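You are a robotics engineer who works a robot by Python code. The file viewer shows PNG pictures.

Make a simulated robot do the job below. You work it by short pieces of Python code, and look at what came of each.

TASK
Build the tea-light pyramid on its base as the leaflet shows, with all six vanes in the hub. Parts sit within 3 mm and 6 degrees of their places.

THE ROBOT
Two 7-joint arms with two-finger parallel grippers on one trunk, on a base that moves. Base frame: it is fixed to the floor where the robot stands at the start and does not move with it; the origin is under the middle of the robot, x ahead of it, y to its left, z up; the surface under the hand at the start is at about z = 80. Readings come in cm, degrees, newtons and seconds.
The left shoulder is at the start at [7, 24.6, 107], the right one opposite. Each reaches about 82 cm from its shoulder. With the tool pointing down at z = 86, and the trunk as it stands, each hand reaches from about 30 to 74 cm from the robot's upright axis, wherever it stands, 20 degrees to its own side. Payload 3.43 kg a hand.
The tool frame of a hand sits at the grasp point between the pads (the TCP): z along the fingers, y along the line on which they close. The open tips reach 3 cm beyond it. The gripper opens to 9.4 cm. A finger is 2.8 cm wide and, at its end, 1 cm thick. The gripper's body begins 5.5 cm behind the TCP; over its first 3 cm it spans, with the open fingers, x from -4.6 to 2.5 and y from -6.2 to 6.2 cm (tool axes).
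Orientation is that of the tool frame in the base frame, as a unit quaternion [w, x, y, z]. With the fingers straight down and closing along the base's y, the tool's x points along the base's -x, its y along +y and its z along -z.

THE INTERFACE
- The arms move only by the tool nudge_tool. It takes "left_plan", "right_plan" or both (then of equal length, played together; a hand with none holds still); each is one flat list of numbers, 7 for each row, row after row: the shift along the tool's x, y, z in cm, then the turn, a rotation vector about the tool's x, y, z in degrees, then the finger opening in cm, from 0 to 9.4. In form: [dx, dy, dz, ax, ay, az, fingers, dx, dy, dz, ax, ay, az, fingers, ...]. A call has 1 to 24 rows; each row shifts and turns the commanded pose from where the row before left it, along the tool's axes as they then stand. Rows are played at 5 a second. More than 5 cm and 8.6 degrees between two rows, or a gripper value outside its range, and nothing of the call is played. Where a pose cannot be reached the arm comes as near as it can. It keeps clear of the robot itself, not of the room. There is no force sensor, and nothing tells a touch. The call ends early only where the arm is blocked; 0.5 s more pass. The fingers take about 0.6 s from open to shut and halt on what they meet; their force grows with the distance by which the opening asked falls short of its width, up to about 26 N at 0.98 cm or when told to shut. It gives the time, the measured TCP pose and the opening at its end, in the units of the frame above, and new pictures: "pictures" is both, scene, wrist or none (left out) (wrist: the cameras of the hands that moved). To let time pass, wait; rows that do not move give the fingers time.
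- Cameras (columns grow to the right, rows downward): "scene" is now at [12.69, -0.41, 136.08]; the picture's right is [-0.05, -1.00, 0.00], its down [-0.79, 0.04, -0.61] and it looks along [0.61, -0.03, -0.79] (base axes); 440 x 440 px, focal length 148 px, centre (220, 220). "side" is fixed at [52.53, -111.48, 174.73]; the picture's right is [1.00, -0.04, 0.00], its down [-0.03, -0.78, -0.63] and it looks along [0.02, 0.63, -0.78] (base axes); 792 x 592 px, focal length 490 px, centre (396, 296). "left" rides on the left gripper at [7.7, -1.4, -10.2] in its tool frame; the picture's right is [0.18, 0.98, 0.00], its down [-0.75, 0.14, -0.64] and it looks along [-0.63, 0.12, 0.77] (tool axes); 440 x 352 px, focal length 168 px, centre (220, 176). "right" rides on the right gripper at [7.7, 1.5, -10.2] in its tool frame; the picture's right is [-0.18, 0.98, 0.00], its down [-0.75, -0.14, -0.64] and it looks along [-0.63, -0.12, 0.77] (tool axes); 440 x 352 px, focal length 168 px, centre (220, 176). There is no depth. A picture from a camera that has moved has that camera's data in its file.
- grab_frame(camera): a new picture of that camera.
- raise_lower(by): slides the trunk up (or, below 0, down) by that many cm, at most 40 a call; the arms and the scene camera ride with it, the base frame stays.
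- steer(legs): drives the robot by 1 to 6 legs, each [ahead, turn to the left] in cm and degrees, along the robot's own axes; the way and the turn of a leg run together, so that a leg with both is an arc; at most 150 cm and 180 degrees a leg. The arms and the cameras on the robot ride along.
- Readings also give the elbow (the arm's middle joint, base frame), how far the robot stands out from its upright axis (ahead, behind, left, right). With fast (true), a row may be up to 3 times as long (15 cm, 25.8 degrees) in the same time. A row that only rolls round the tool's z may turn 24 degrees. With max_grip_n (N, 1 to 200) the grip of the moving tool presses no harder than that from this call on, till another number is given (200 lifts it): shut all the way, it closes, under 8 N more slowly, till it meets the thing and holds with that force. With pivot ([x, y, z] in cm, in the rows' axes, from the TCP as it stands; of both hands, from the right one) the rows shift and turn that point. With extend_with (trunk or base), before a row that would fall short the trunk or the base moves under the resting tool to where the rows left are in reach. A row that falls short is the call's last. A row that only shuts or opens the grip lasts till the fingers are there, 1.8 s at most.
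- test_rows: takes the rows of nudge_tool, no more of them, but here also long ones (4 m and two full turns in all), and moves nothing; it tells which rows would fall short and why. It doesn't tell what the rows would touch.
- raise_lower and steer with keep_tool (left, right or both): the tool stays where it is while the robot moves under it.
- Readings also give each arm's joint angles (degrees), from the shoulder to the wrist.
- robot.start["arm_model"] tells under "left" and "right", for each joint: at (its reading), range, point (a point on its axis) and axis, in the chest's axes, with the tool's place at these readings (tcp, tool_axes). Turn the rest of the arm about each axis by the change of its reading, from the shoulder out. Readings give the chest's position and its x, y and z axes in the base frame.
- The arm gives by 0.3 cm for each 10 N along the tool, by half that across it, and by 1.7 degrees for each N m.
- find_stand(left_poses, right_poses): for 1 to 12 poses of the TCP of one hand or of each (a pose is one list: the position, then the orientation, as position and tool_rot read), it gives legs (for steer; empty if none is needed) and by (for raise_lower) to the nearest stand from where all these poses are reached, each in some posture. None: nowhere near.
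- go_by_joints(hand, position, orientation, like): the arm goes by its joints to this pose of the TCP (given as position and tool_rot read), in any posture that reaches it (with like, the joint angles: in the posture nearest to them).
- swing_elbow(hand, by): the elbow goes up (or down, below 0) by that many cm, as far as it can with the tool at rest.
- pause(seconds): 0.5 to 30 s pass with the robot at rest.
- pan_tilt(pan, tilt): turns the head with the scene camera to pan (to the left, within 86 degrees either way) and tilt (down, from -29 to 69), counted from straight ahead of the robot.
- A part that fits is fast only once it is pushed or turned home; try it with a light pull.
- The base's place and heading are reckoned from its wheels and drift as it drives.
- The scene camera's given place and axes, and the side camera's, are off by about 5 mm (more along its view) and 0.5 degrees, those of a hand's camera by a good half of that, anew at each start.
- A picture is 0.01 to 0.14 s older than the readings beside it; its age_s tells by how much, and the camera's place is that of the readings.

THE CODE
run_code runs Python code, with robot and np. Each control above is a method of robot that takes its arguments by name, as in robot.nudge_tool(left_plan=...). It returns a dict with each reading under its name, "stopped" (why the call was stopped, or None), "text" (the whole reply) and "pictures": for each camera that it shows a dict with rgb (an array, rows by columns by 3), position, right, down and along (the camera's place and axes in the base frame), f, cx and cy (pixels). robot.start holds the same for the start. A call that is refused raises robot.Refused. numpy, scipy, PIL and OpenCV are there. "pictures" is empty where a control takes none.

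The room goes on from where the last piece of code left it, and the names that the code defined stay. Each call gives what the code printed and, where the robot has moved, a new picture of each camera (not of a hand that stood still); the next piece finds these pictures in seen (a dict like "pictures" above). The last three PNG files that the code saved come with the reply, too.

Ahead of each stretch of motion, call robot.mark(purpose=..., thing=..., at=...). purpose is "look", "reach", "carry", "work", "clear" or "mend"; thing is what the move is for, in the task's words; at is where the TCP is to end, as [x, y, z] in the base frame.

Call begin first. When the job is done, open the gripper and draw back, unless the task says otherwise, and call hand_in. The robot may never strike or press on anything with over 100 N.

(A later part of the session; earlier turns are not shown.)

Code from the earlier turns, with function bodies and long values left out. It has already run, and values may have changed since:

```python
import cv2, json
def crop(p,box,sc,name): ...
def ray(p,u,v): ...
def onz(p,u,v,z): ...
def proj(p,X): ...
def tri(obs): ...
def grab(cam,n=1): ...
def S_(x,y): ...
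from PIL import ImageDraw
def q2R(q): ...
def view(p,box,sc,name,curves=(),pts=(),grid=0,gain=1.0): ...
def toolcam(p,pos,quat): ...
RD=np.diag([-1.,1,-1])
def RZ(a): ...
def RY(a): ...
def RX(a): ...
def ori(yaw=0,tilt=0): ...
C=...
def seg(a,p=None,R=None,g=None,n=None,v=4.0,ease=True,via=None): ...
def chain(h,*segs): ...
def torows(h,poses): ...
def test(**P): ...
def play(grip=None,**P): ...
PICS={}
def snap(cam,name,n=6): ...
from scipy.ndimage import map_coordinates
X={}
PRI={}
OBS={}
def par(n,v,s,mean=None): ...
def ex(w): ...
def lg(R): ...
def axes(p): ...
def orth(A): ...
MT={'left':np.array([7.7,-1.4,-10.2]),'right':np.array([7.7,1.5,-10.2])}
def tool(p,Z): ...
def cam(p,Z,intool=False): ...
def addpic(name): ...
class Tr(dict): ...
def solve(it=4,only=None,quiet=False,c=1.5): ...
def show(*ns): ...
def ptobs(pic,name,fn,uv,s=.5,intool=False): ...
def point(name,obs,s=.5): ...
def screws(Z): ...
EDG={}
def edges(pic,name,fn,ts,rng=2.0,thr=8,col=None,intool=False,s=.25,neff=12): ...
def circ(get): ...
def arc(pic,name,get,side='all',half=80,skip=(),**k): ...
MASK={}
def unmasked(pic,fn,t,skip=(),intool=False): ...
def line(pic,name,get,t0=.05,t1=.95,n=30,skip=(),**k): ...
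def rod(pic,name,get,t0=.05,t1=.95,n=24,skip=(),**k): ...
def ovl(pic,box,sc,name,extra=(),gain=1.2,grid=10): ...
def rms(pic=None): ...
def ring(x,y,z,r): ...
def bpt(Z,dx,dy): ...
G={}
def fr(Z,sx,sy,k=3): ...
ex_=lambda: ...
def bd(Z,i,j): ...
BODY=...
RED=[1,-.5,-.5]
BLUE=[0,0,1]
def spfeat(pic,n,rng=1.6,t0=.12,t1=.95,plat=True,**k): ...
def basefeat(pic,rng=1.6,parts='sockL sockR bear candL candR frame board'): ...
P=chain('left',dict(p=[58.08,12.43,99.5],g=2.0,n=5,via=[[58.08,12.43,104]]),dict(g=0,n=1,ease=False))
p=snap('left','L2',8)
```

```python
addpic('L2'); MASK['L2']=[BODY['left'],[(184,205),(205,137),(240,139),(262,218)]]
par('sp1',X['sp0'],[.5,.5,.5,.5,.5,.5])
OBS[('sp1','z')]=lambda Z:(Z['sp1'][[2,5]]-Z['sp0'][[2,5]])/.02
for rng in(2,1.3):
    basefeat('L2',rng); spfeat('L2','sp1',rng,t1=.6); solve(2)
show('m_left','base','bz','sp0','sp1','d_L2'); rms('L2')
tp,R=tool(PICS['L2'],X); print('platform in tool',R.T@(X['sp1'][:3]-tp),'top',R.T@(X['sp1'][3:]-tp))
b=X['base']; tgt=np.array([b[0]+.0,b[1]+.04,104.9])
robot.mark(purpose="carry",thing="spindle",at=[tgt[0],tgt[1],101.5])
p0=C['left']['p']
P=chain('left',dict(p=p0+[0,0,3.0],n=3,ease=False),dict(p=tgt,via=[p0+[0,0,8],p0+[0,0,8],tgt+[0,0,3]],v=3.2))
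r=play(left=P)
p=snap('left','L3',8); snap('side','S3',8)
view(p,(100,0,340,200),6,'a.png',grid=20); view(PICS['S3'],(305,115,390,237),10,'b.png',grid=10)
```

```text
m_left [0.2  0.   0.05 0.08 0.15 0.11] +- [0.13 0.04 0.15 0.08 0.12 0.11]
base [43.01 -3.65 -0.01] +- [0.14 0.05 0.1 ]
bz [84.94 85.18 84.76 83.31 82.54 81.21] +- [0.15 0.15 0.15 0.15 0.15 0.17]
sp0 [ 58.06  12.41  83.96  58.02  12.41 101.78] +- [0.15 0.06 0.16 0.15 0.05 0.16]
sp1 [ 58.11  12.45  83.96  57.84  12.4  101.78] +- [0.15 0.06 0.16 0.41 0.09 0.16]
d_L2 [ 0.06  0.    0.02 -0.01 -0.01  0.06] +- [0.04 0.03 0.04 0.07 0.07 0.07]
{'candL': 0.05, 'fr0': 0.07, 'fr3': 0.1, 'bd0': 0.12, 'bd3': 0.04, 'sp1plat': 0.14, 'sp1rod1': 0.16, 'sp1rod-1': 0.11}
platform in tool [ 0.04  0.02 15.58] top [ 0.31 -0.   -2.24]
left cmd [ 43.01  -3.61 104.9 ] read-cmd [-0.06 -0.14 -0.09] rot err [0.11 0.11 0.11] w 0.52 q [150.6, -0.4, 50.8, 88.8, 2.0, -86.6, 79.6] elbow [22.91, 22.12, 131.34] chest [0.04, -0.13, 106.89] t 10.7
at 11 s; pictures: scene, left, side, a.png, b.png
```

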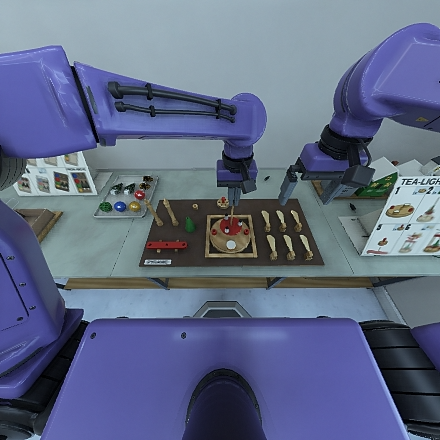

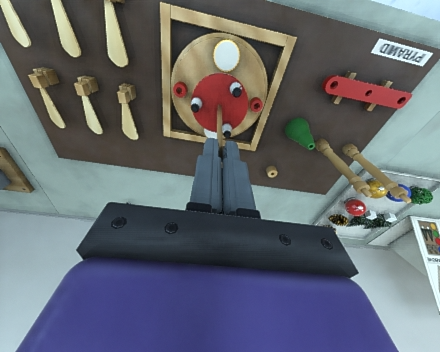

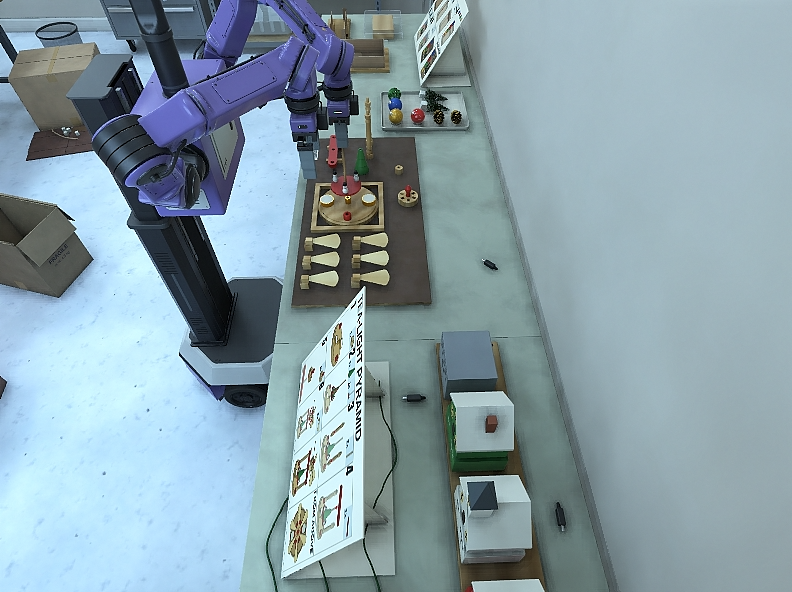

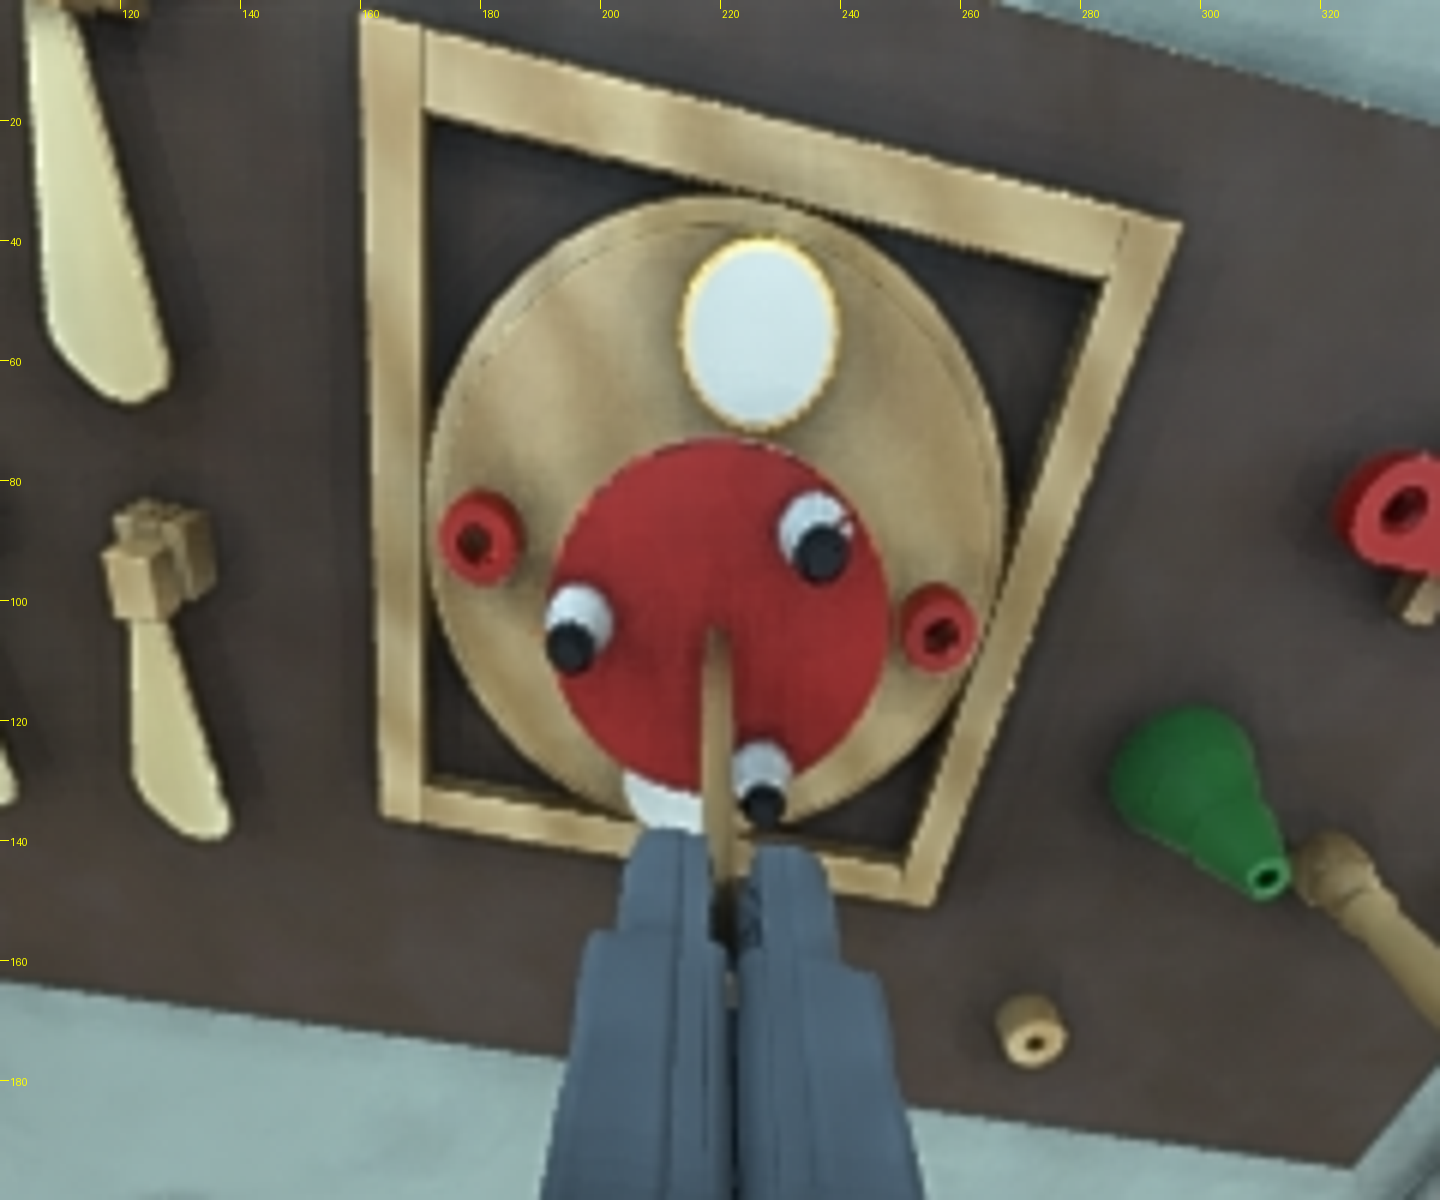

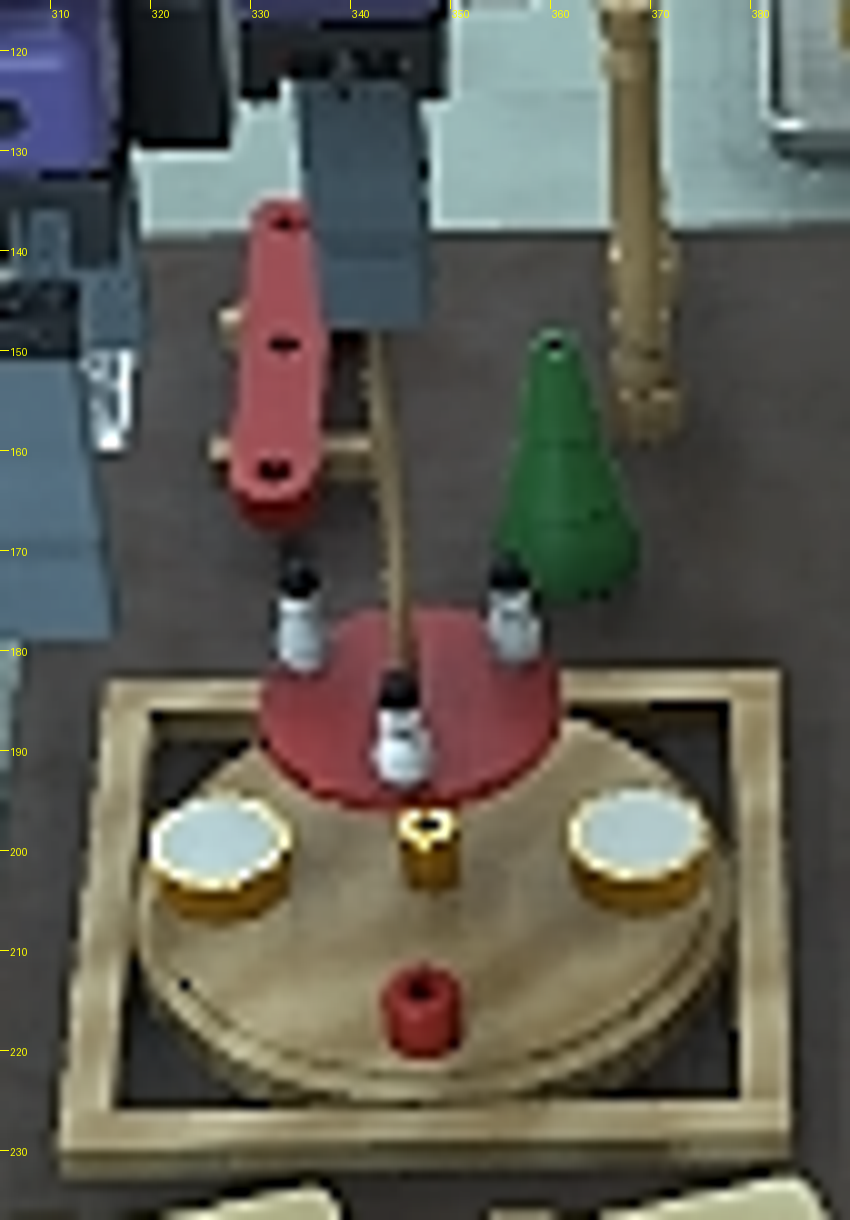

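```python
snap('right','R3',8)
for n in('L3','S3','R3'): addpic(n)
MASK['L3']=MASK['L2']; MASK['R3']=MASK['R0']
tp,R=tool(PICS['L3'],X)
par('sp2',np.r_[tp+R@[0.04,0.02,15.58],tp+R@[0,0,-2.24]],1)
def intool(pic,Z,v):
    tp,R=tool(PICS[pic],Z); return R.T@(v-tp)
OBS[('sp2','z')]=lambda Z:np.r_[(intool('L3',Z,Z['sp2'][:3])-intool('L2',Z,Z['sp1'][:3]))[2]/.02,(intool('L3',Z,Z['sp2'][3:])-intool('L2',Z,Z['sp1'][3:]))/.03]
def hull(pic,*pts):
    uv=proj(cam(PICS[pic],X),np.vstack(pts)); return [tuple(x) for x in cv2.convexHull(np.float32(uv))[:,0]]
for rng in(2,1.3):
    spfeat('L3','sp2',rng,t1=.6); spfeat('S3','sp2',rng,t1=.6); spfeat('R3','sp2',rng,t1=.6)
    sv={k:MASK.get(k,[]) for k in('L3','R3','S3')}
    for k in sv: MASK[k]=sv[k]+[hull(k,ring(*X['sp2'][:3],4.4))]
    basefeat('L3',rng,'sockL sockR candL candR frame board'); basefeat('S3',rng,'sockR candL candR frame board'); basefeat('R3',rng,'sockR bear candR frame board')
    MASK.update(sv); solve(2)
show('m_left','o_left','base','bz','br','sp1','sp2','d_L3','d_R3','d_R0'); rms('L3'); rms('R3')
print(intool('L3',X,X['sp2'][:3]),intool('L3',X,X['sp2'][3:]))
u=(X['sp2'][:3]-X['sp2'][3:]); u/=np.linalg.norm(u); print('pin',X['sp2'][:3]+2.75*u)
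ovl('R3',(255,40,375,170),10,'a.png'); ovl('L3',(150,0,305,160),7,'b.png')
```

```text
m_left [ 0.21 -0.01  0.05  0.04  0.18  0.07] +- [0.11 0.03 0.14 0.07 0.09 0.09]
o_left [-0.01 -0.05 -0.    0.09  0.06  0.05] +- [0.04 0.04 0.04 0.07 0.08 0.07]
base [42.99 -3.66  0.01] +- [0.11 0.04 0.08]
bz [84.94 85.18 84.75 83.3  82.54 81.24] +- [0.15 0.15 0.15 0.15 0.15 0.15]
br [6.6  1.02 0.45 0.76 0.39 5.9  1.85 8.1 ] +- [0.01 0.01 0.01 0.5  0.01 0.01 0.01 0.5 ]
sp1 [ 58.06  12.45  84.    57.88  12.38 101.79] +- [0.12 0.05 0.15 0.14 0.06 0.16]
sp2 [ 42.85  -3.6   89.38  42.7   -3.71 107.17] +- [0.11 0.04 0.15 0.12 0.05 0.16]
d_L3 [-0.04 -0.02  0.    0.03  0.07  0.06] +- [0.03 0.04 0.03 0.06 0.07 0.06]
d_R3 [ 0.02 -0.   -0.    0.02  0.   -0.  ] +- [0.04 0.04 0.04 0.07 0.07 0.07]
d_R0 [-0.02  0.01  0.    0.01 -0.03  0.04] +- [0.04 0.04 0.04 0.07 0.07 0.07]
{'sp2plat': 0.28, 'sp2rod1': 0.24, 'sp2rod-1': 0.05, 'sockL': 0.14, 'sockbL': 0.07, 'holeL': 0.19, 'candL': 0.07, 'sockR': 0.15, 'sockbR': 0.08, 'holeR': 0.41, 'candR': 0.22, 'fr0': 0.1, 'fr1': 0.12, 'fr2': 0.11, 'fr3': 0.08, 'bd0': 0.1, 'bd1': 0.07, 'bd2': 0.1, 'bd3': 0.04}
{'sp2plat': 0.24, 'sp2rod1': 0.13, 'sp2rod-1': 0.1, 'sockR': 0.09, 'sockbR': 0.11, 'holeR': 0.32, 'candR': 0.19, 'fr0': 0.1, 'fr1': 0.3, 'fr2': 0.11, 'fr3': 0.08, 'bd0': 0.11, 'bd1': 0.05, 'bd3': 0.05}
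[ 0.07  0.05 15.52] [ 0.27 -0.02 -2.27]
pin [42.88 -3.58 86.63]
at 11 s; pictures: a.png, b.png
```

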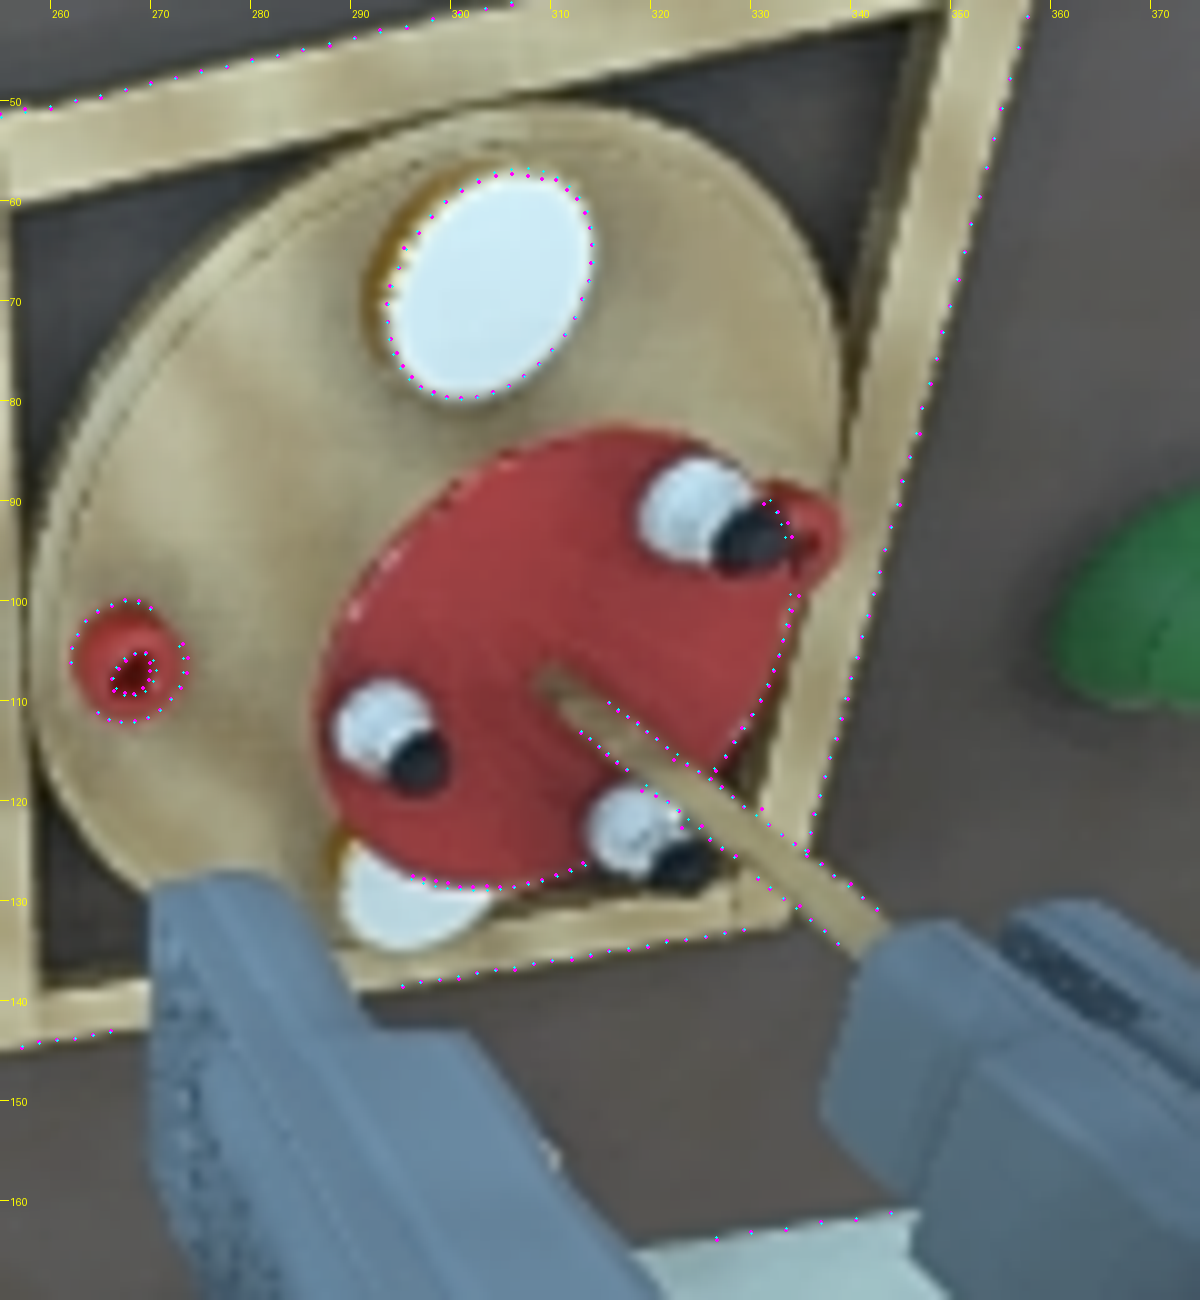

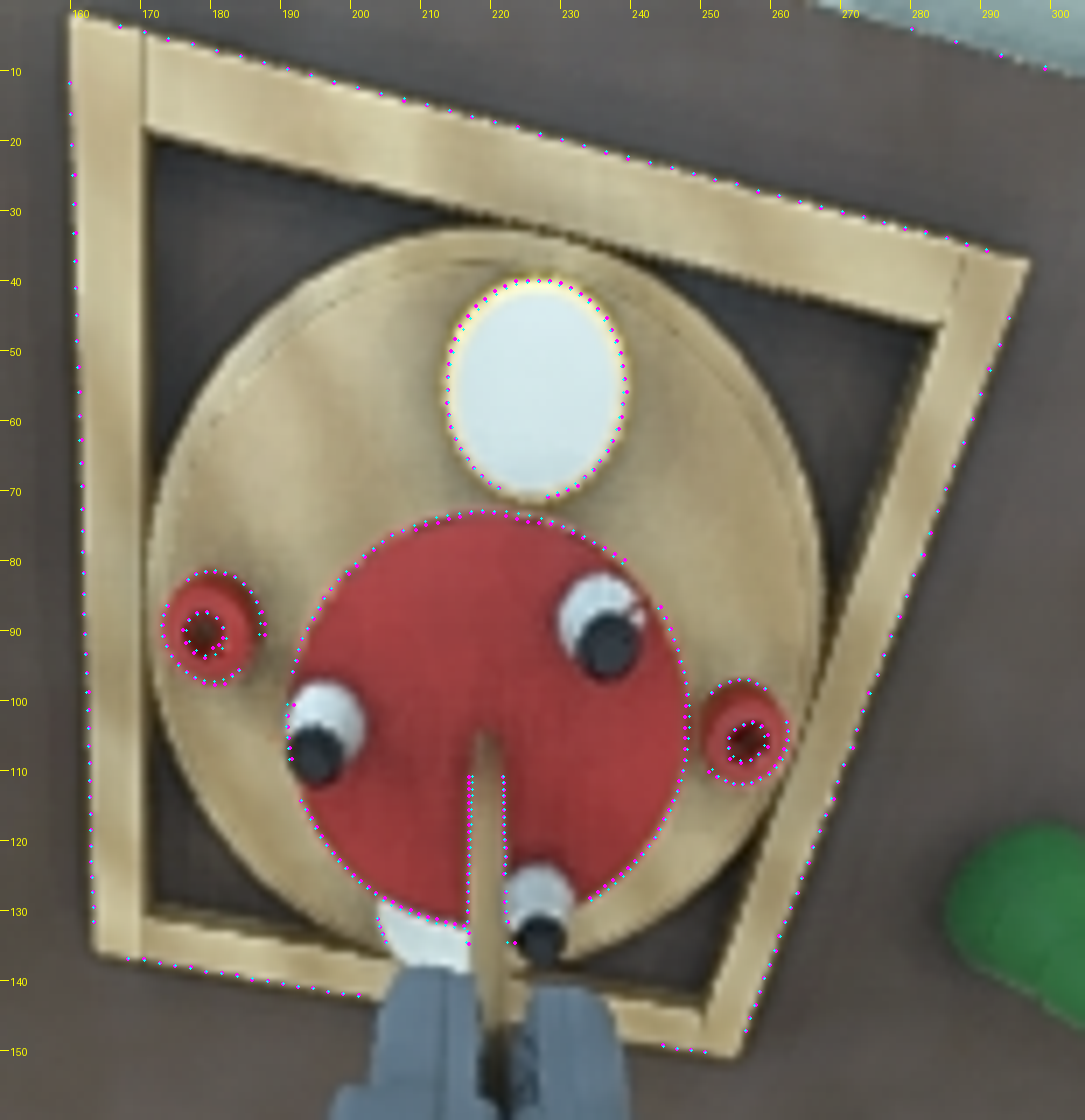

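```python
p0=C['left']['p']; t=p0+[0.09,-0.07,0]
P=chain('left',dict(p=t+[0,0,-0.9],n=2,ease=False),dict(p=t+[0,0,-3.35],n=6,ease=False))
r=play(left=P)
snap('left','L4',8); snap('side','S4',8); snap('right','R4',8)
def fitsp(n,pics,prev,bparts,guess,t1=.6):
    par(n,guess,1)
    OBS[(n,'len')]=lambda Z:np.array([np.linalg.norm(Z[n][:3]-Z[n][3:])-np.linalg.norm(Z['sp0'][:3]-Z['sp0'][3:])])/.02
    for rng in(2.5,1.6,1.3):
        for k in pics:
            spfeat(k,n,rng,t1=t1); sv=MASK.get(k,[]); MASK[k]=sv+[hull(k,ring(*X[n][:3],4.4))]
            basefeat(k,rng,bparts); MASK[k]=sv
        solve(2,only=[n]+['d_'+k for k in pics])
for n in('L4','S4','R4'): addpic(n)
MASK['L4']=MASK['L2']; MASK['R4']=MASK['R0']
fitsp('sp3',['L4','S4','R4'],'sp2','sockL sockR candR frame board',X['sp2']+np.tile([.09,-.07,-3.35],2))
show('sp3','d_L4'); print(intool('L4',X,X['sp3'][:3]))
ovl('L4',(140,0,315,170),7,'b.png'); view(PICS['S4'],(305,115,390,237),10,'a.png',grid=10)
```

```text
left cmd [ 43.1   -3.68 101.55] read-cmd [-0.06 -0.08 -0.02] rot err [0.23 0.11 0.  ] w 0.52 q [147.8, -0.9, 50.1, 91.4, -2.4, -80.9, 78.9] elbow [24.22, 21.87, 130.22] chest [-0.06, 0.08, 107.04] t 12.6
sp3 [ 43.01  -3.67  85.94  42.86  -3.83 103.73] +- [0.01 0.01 0.03 0.05 0.04 0.04]
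d_L4 [ 0.03 -0.05 -0.04  0.07  0.05  0.03] +- [0.02 0.01 0.01 0.02 0.05 0.03]
[ 0.08  0.07 15.57]
at 13 s; pictures: scene, left, side, b.png, a.png
```

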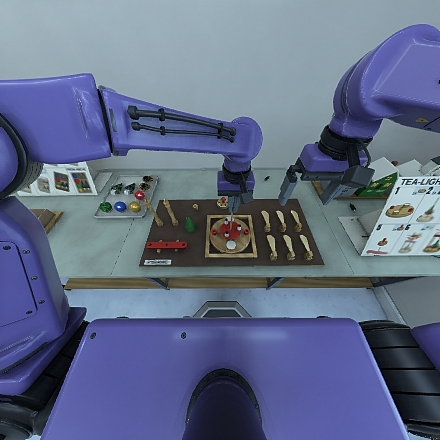

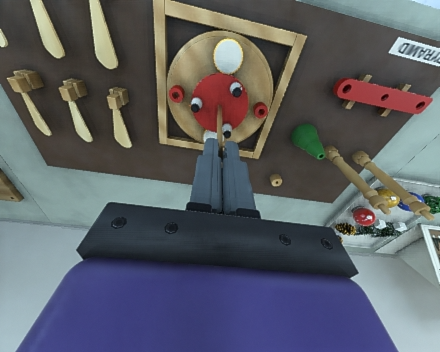

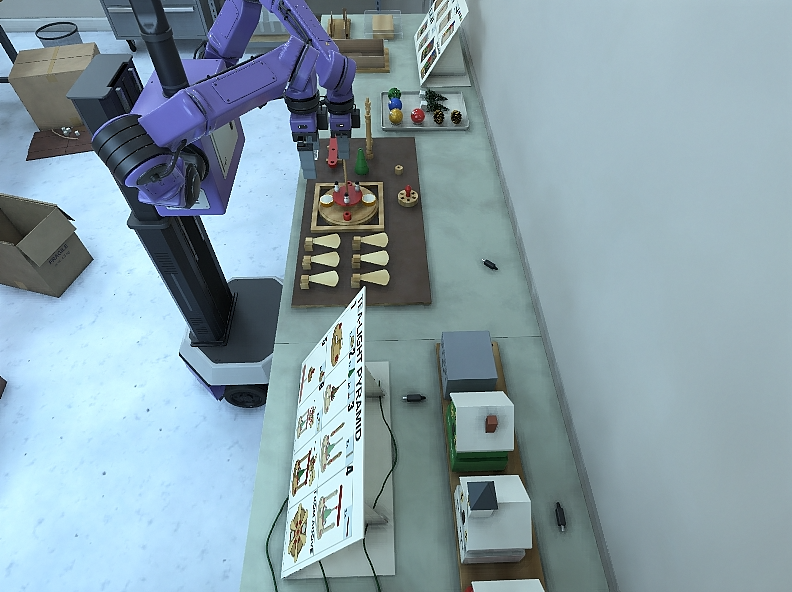

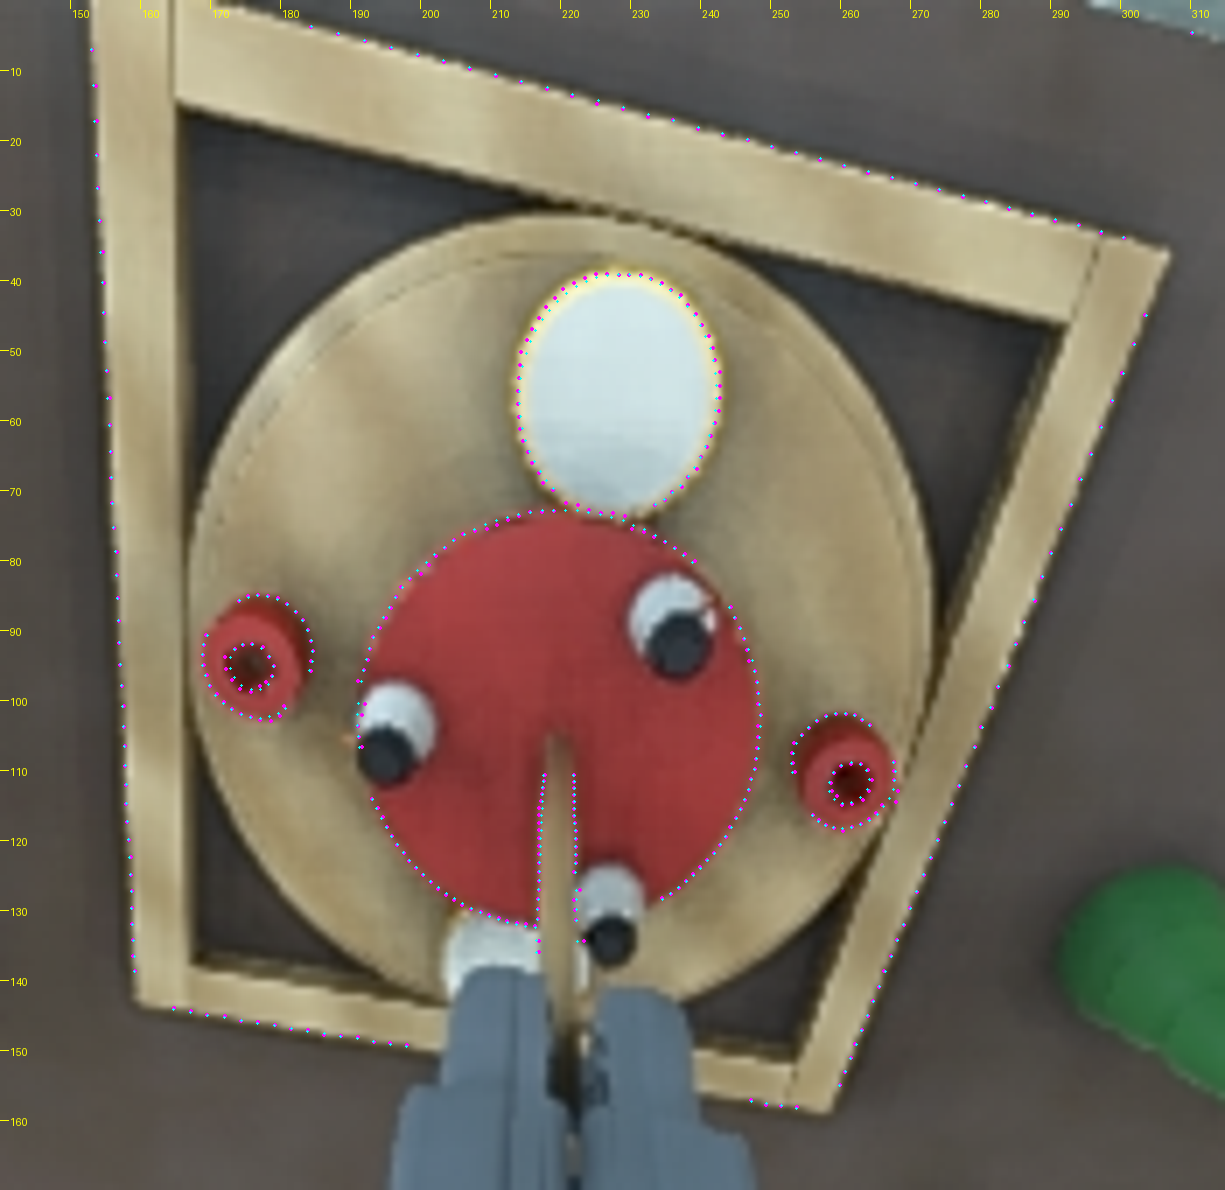

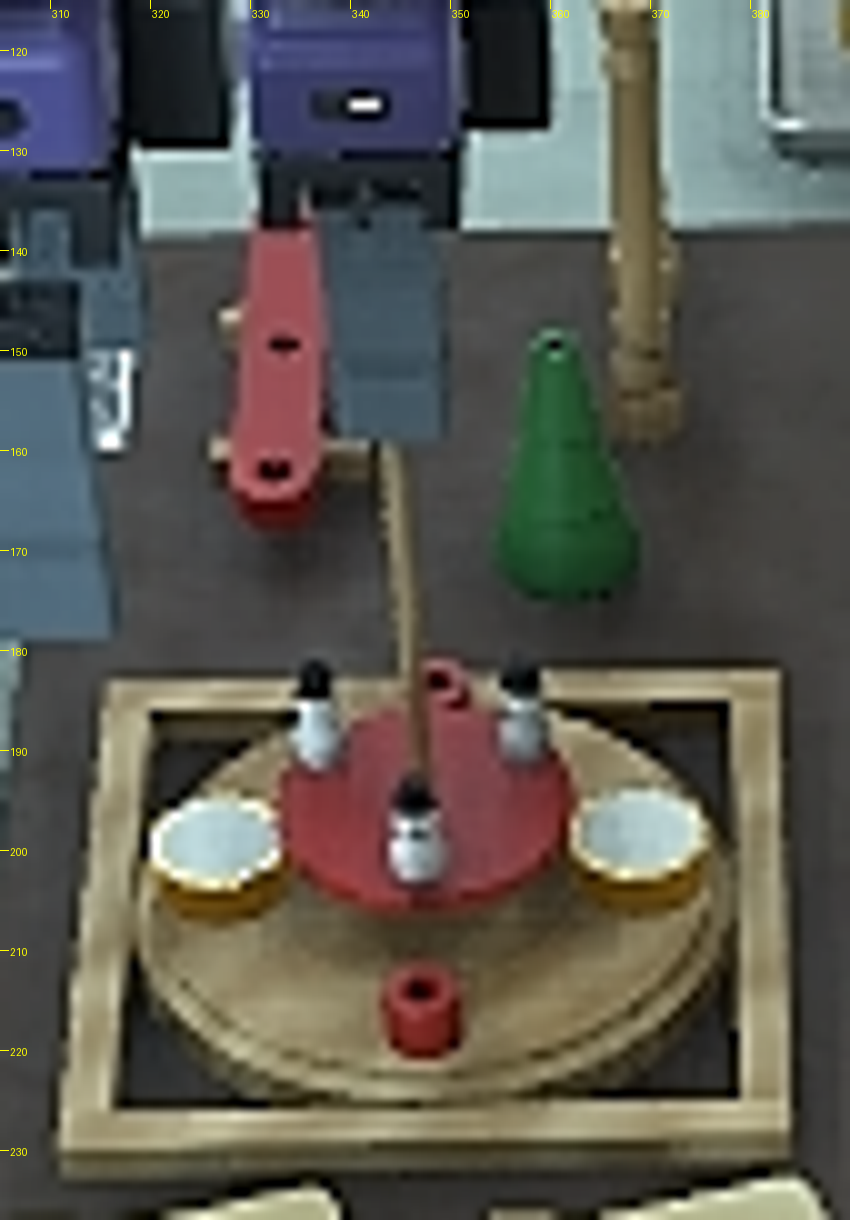

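```python
p0=C['left']['p']
robot.mark(purpose="work",thing="spindle",at=list(p0+[0,0,-.35]))
r=play(left=chain('left',dict(p=p0+[0,0,-.35],n=2,ease=False)))
snap('left','L5',8); snap('side','S5',8); snap('right','R5',8)
for n in('L5','S5','R5'): addpic(n)
MASK['L5']=MASK['L2']; MASK['R5']=MASK['R0']
PRI['d_L5'][1][:]=[.2,.2,.3,.4,.4,.3]
fitsp('sp4',['L5','S5','R5'],'sp3','sockL sockR candR frame board',X['sp3']+np.tile([0,0,-.1],2))
show('sp4','d_L5'); print(intool('L5',X,X['sp4'][:3]))
```

```text
left cmd [ 43.1   -3.68 101.2 ] read-cmd [-0.1  -0.09  0.32] rot err [0.23 0.11 0.11] w 0.52 q [147.8, -0.9, 50.0, 91.4, -2.5, -80.8, 78.8] elbow [24.22, 21.87, 130.22] chest [-0.07, 0.08, 107.07] t 13.2
sp4 [ 43.01  -3.67  85.91  42.84  -3.85 103.7 ] +- [0.01 0.01 0.03 0.05 0.04 0.04]
d_L5 [ 0.   -0.06  0.3   0.08 -0.03  0.06] +- [0.02 0.01 0.01 0.03 0.05 0.03]
[ 0.08  0.08 15.59]
at 13 s; pictures: scene, side
```

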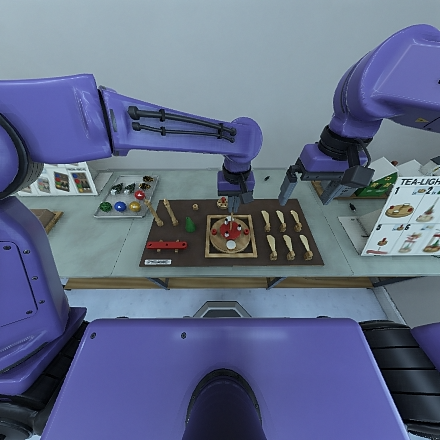

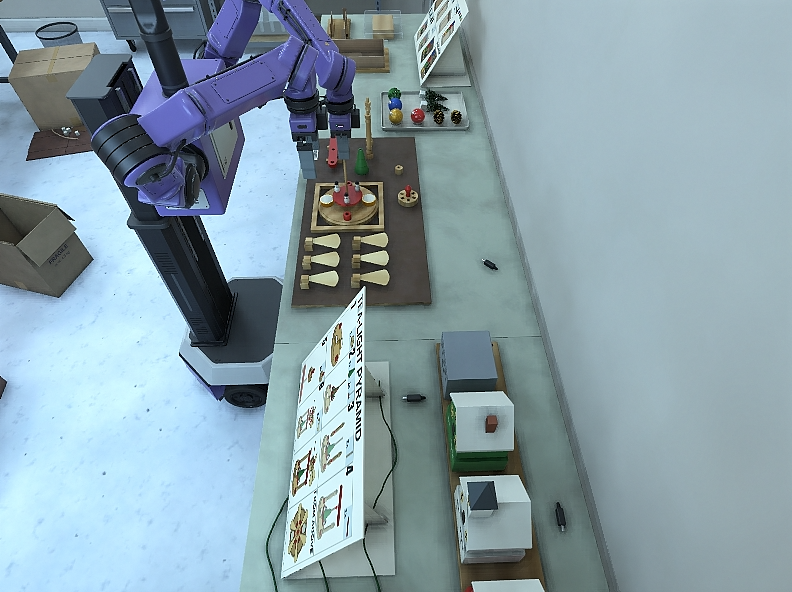

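```python
par('tree0',[46.65,13.35,89.15],1); par('trr',[.68,.38,2.1],.3)
GRN=[-.5,1,-.5]
for rng in(2.5,1.5):
    for k in('L0','R0','L3','L4','S0'):
        if k!='S0': arc(k,'thole',lambda Z:(*Z['tree0'],Z['trr'][1]),rng=1.2,col=[0,1,0],thr=8)
        if k!='S0': arc(k,'ttop',lambda Z:(*Z['tree0'],Z['trr'][0]),'far',60,rng=1.2,col=GRN,thr=6,s=.4)
        arc(k,'tbase',lambda Z:(*Z['tree0'][:2],Z['bz'][5]+.05,Z['trr'][2]),'near',95,rng=rng,col=GRN,thr=6,s=.4)
    solve(2,only=['tree0','trr'])
show('tree0','trr')
T=X['tree0']
ovl('L4',(280,110,340,175),16,'a.png',[ring(T[0],T[1],T[2]-d,.68+d*.18) for d in(3.2,5.6)])
R45=ori(0,45); zt=R45[:,2]
gp=np.array([T[0],T[1],T[2]-1.0])   # tree axis point that lies at tool z=+1.3
tg=gp-1.3*zt; pre=tg-4.5*zt
p0=C['left']['p']
P=chain('left',dict(p=p0+[0,0,.3],g=3,n=2,ease=False),dict(p=pre,R=R45,g=4,via=[p0+[-8,0,3],p0+[-7,3,3],pre+[-3,0,4]],v=3))
for q in P: print(q['p'],lg(q['R']@RD.T))
test(left=P+seg(P[-1],p=tg,n=1)+seg(dict(p=tg,R=R45,g=0),p=tg+[0,0,23],n=1)+seg(dict(p=tg+[0,0,23],R=R45,g=0),p=[42,-3.67,111.5],n=1)+seg(dict(p=np.array([42,-3.67,111.5]),R=R45,g=0),p=[42,-3.67,93],n=1))
```

```text
tree0 [46.65 13.4  89.15] +- [0.01 0.01 0.02]
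trr [0.68 0.28 2.09] +- [0.02 0.01 0.01]
[ 43.1   -3.68 101.35] [0. 0. 0.]
[ 43.1   -3.68 101.5 ] [0. 0. 0.]
[ 42.46  -3.68 101.72] [ 0.   -1.16  0.  ]
[ 40.54  -3.5  102.36] [ 0.   -4.65  0.  ]
[ 38.06  -2.15 102.93] [ 0.   -9.72  0.  ]
[ 37.36   0.61 102.25] [  0.   -14.83   0.  ]
[ 37.65   3.32 101.02] [  0.   -19.94   0.  ]
[38.27  5.87 99.59] [  0.   -25.06   0.  ]
[39.06  8.28 98.01] [  0.   -30.17   0.  ]
[40.01 10.51 96.27] [  0.   -35.28   0.  ]
[41.15 12.43 94.33] [  0.   -40.35   0.  ]
[42.15 13.31 92.79] [  0.   -43.84   0.  ]
[42.54 13.4  92.25] [  0. -45.   0.]
left hand would fall short: row 12, 13 (row 12: joint 4 at its end (1 is at the shoulder); short by 2.0 cm and 4.0 degrees; another posture of the arm reaches the last pose; with extend_with the robot looks for a place from which the rows are in reach)
at 13 s; pictures: scene, side, a.png
```

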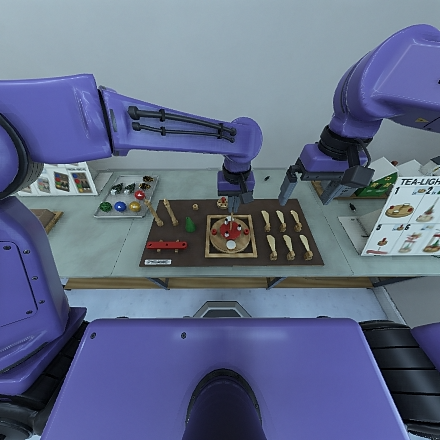

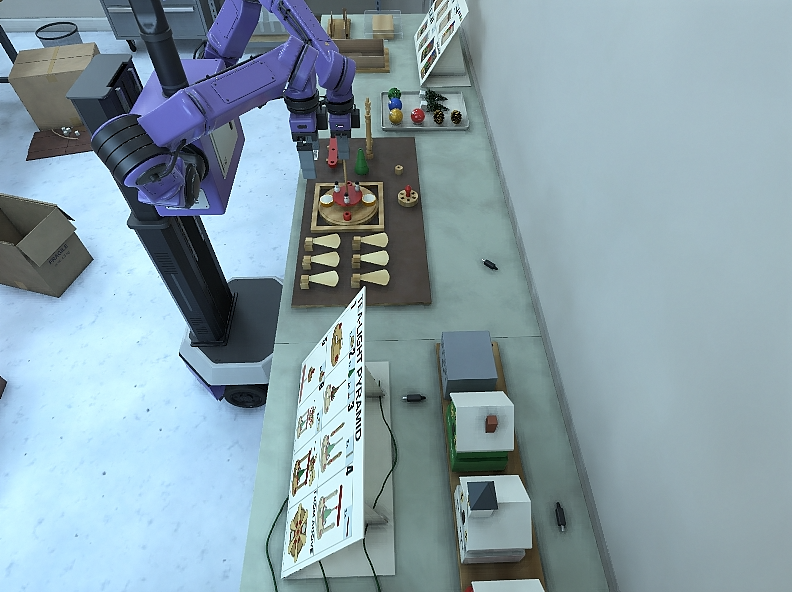

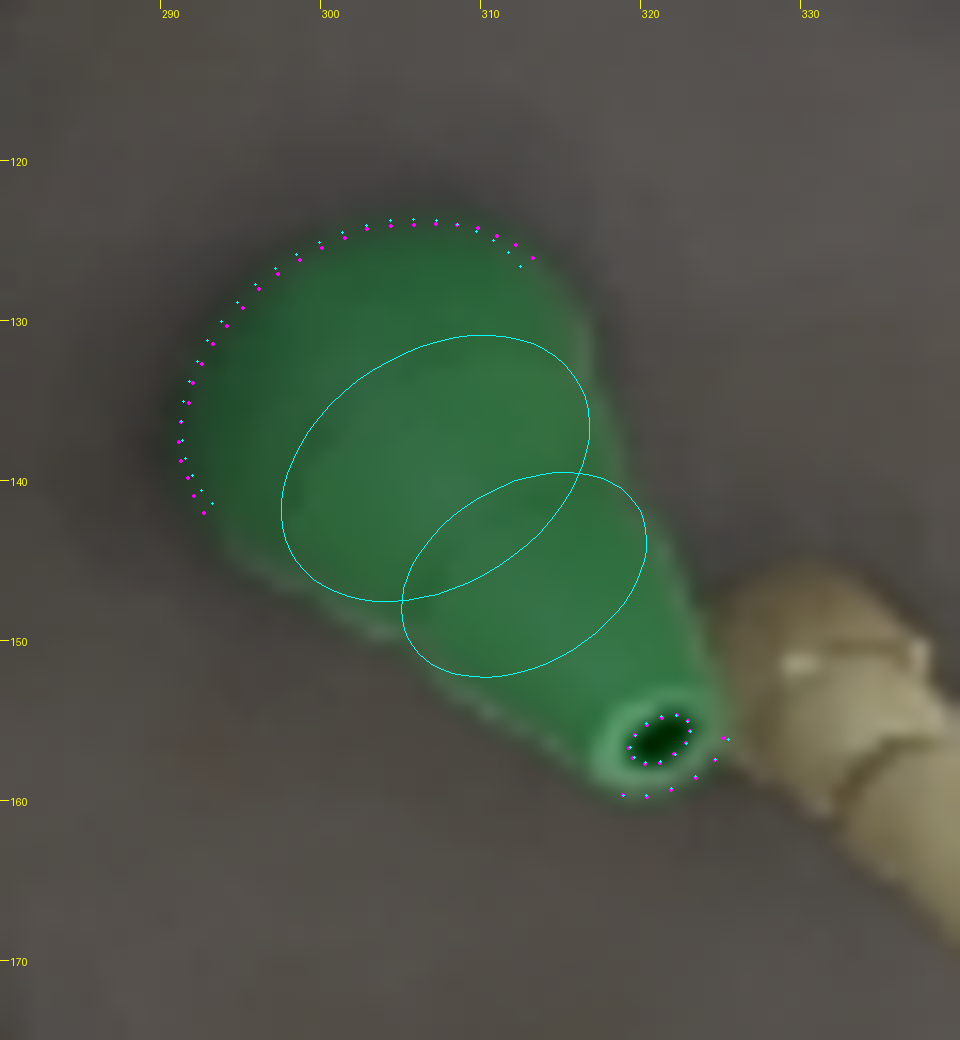

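```python
pre=tg+[-.4,0,4.8]
P=chain('left',dict(p=p0+[0,0,.3],g=3,n=2,ease=False),dict(p=pre,R=R45,g=4,via=[p0+[-8,0,2],p0+[-6,5,2],pre+[-2,-1,4]],v=3))
for q in P: print(q['p'],lg(q['R']@RD.T))
print(tg)
test(left=P+seg(P[-1],p=tg,n=1)+seg(dict(p=tg,R=R45,g=0),p=tg+[0,0,23],n=1)+seg(dict(p=tg+[0,0,23],R=R45,g=0),p=[42,-3.67,112.5],n=1)+seg(dict(p=np.array([42,-3.67,112.5]),R=R45,g=0),p=[42,-3.67,93],n=1))
crop(grab('side',4),(270,20,380,190),7,'a.png')
```

```text
[ 43.1   -3.68 101.35] [0. 0. 0.]
[ 43.1   -3.68 101.5 ] [0. 0. 0.]
[ 42.47  -3.67 101.64] [ 0.   -1.16  0.  ]
[ 40.6   -3.41 102.04] [ 0.   -4.65  0.  ]
[ 38.47  -1.77 102.37] [ 0.   -9.72  0.  ]
[ 38.36   0.98 101.91] [  0.   -14.83   0.  ]
[ 39.16   3.57 101.07] [  0.   -19.94   0.  ]
[ 40.25   5.98 100.02] [  0.   -25.06   0.  ]
[41.47  8.25 98.82] [  0.   -30.17   0.  ]
[42.77 10.36 97.43] [  0.   -35.28   0.  ]
[44.11 12.22 95.79] [  0.   -40.35   0.  ]
[45.03 13.2  94.41] [  0.   -43.84   0.  ]
[45.33 13.4  93.87] [  0. -45.   0.]
[45.73 13.4  89.07]
every row is in reach
at 13 s; pictures: scene, side, a.png
```

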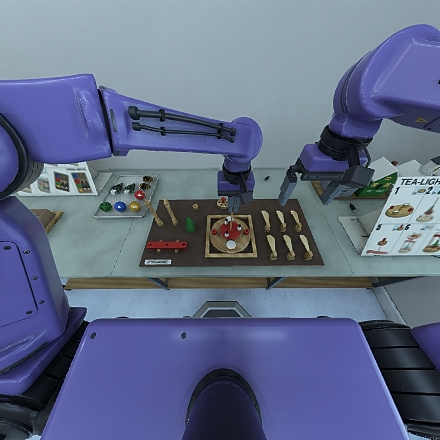

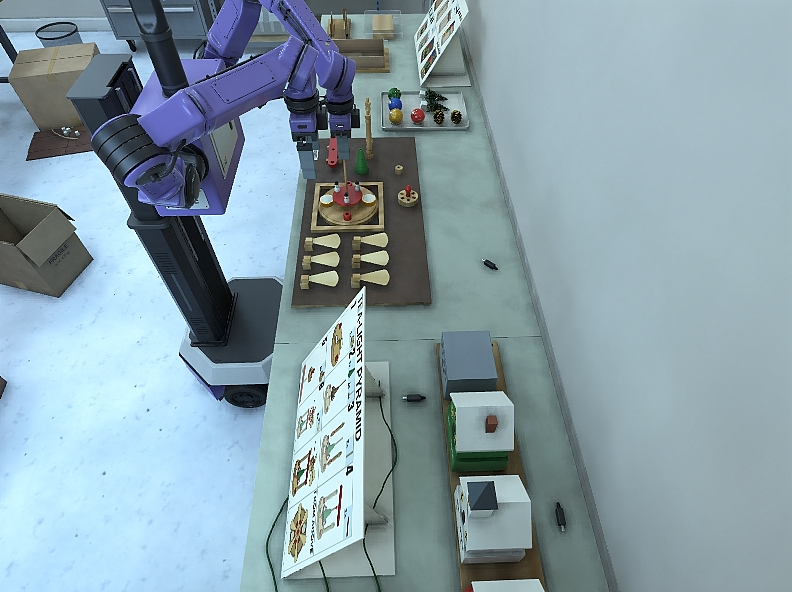

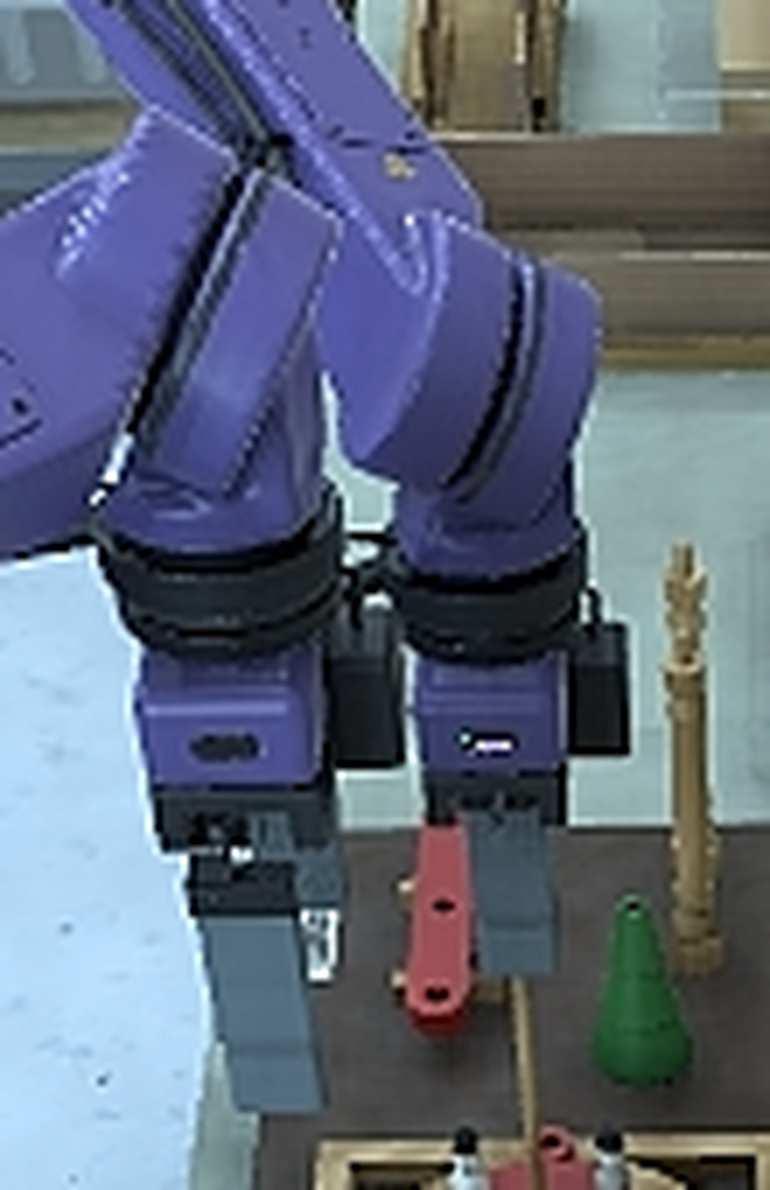

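```python
robot.mark(purpose="clear",thing="spindle",at=list(p0+[0,0,.3]))
r=play(left=chain('left',dict(p=p0+[0,0,.3],n=1,ease=False),dict(g=3,n=1,ease=False)))
robot.mark(purpose="reach",thing="tree",at=list(tg))
P=chain('left',dict(p=pre,R=R45,g=4,via=[p0+[-8,0,2],p0+[-6,5,2],pre+[-2,-1,4]],v=3))
r=play(left=P)
snap('left','L6',8); snap('side','S6',8); snap('right','R6',8)
view(PICS['L6'],(0,0,440,260),3.4,'a.png',grid=20); view(PICS['R6'],(255,40,440,220),7,'b.png',grid=10)
```

```text
left cmd [ 43.1   -3.68 101.5 ] read-cmd [ 0.03  0.01 -0.06] rot err [0.23 0.11 0.11] w 3.02 q [147.9, -1.0, 50.0, 91.6, -2.5, -80.6, 78.8] elbow [24.22, 21.87, 130.22] chest [-0.03, 0.07, 107.05] t 14.0
left cmd [45.33 13.4  93.87] read-cmd [ 0.   -0.09  0.03] rot err [-0.15  0.18  0.06] w 3.9 q [151.7, 28.3, 35.9, 140.0, -103.2, -58.4, 130.7] elbow [21.77, 37.08, 129.03] chest [0.1, 0.03, 107.07] t 16.5
at 16 s; pictures: scene, left, side, a.png, b.png
```

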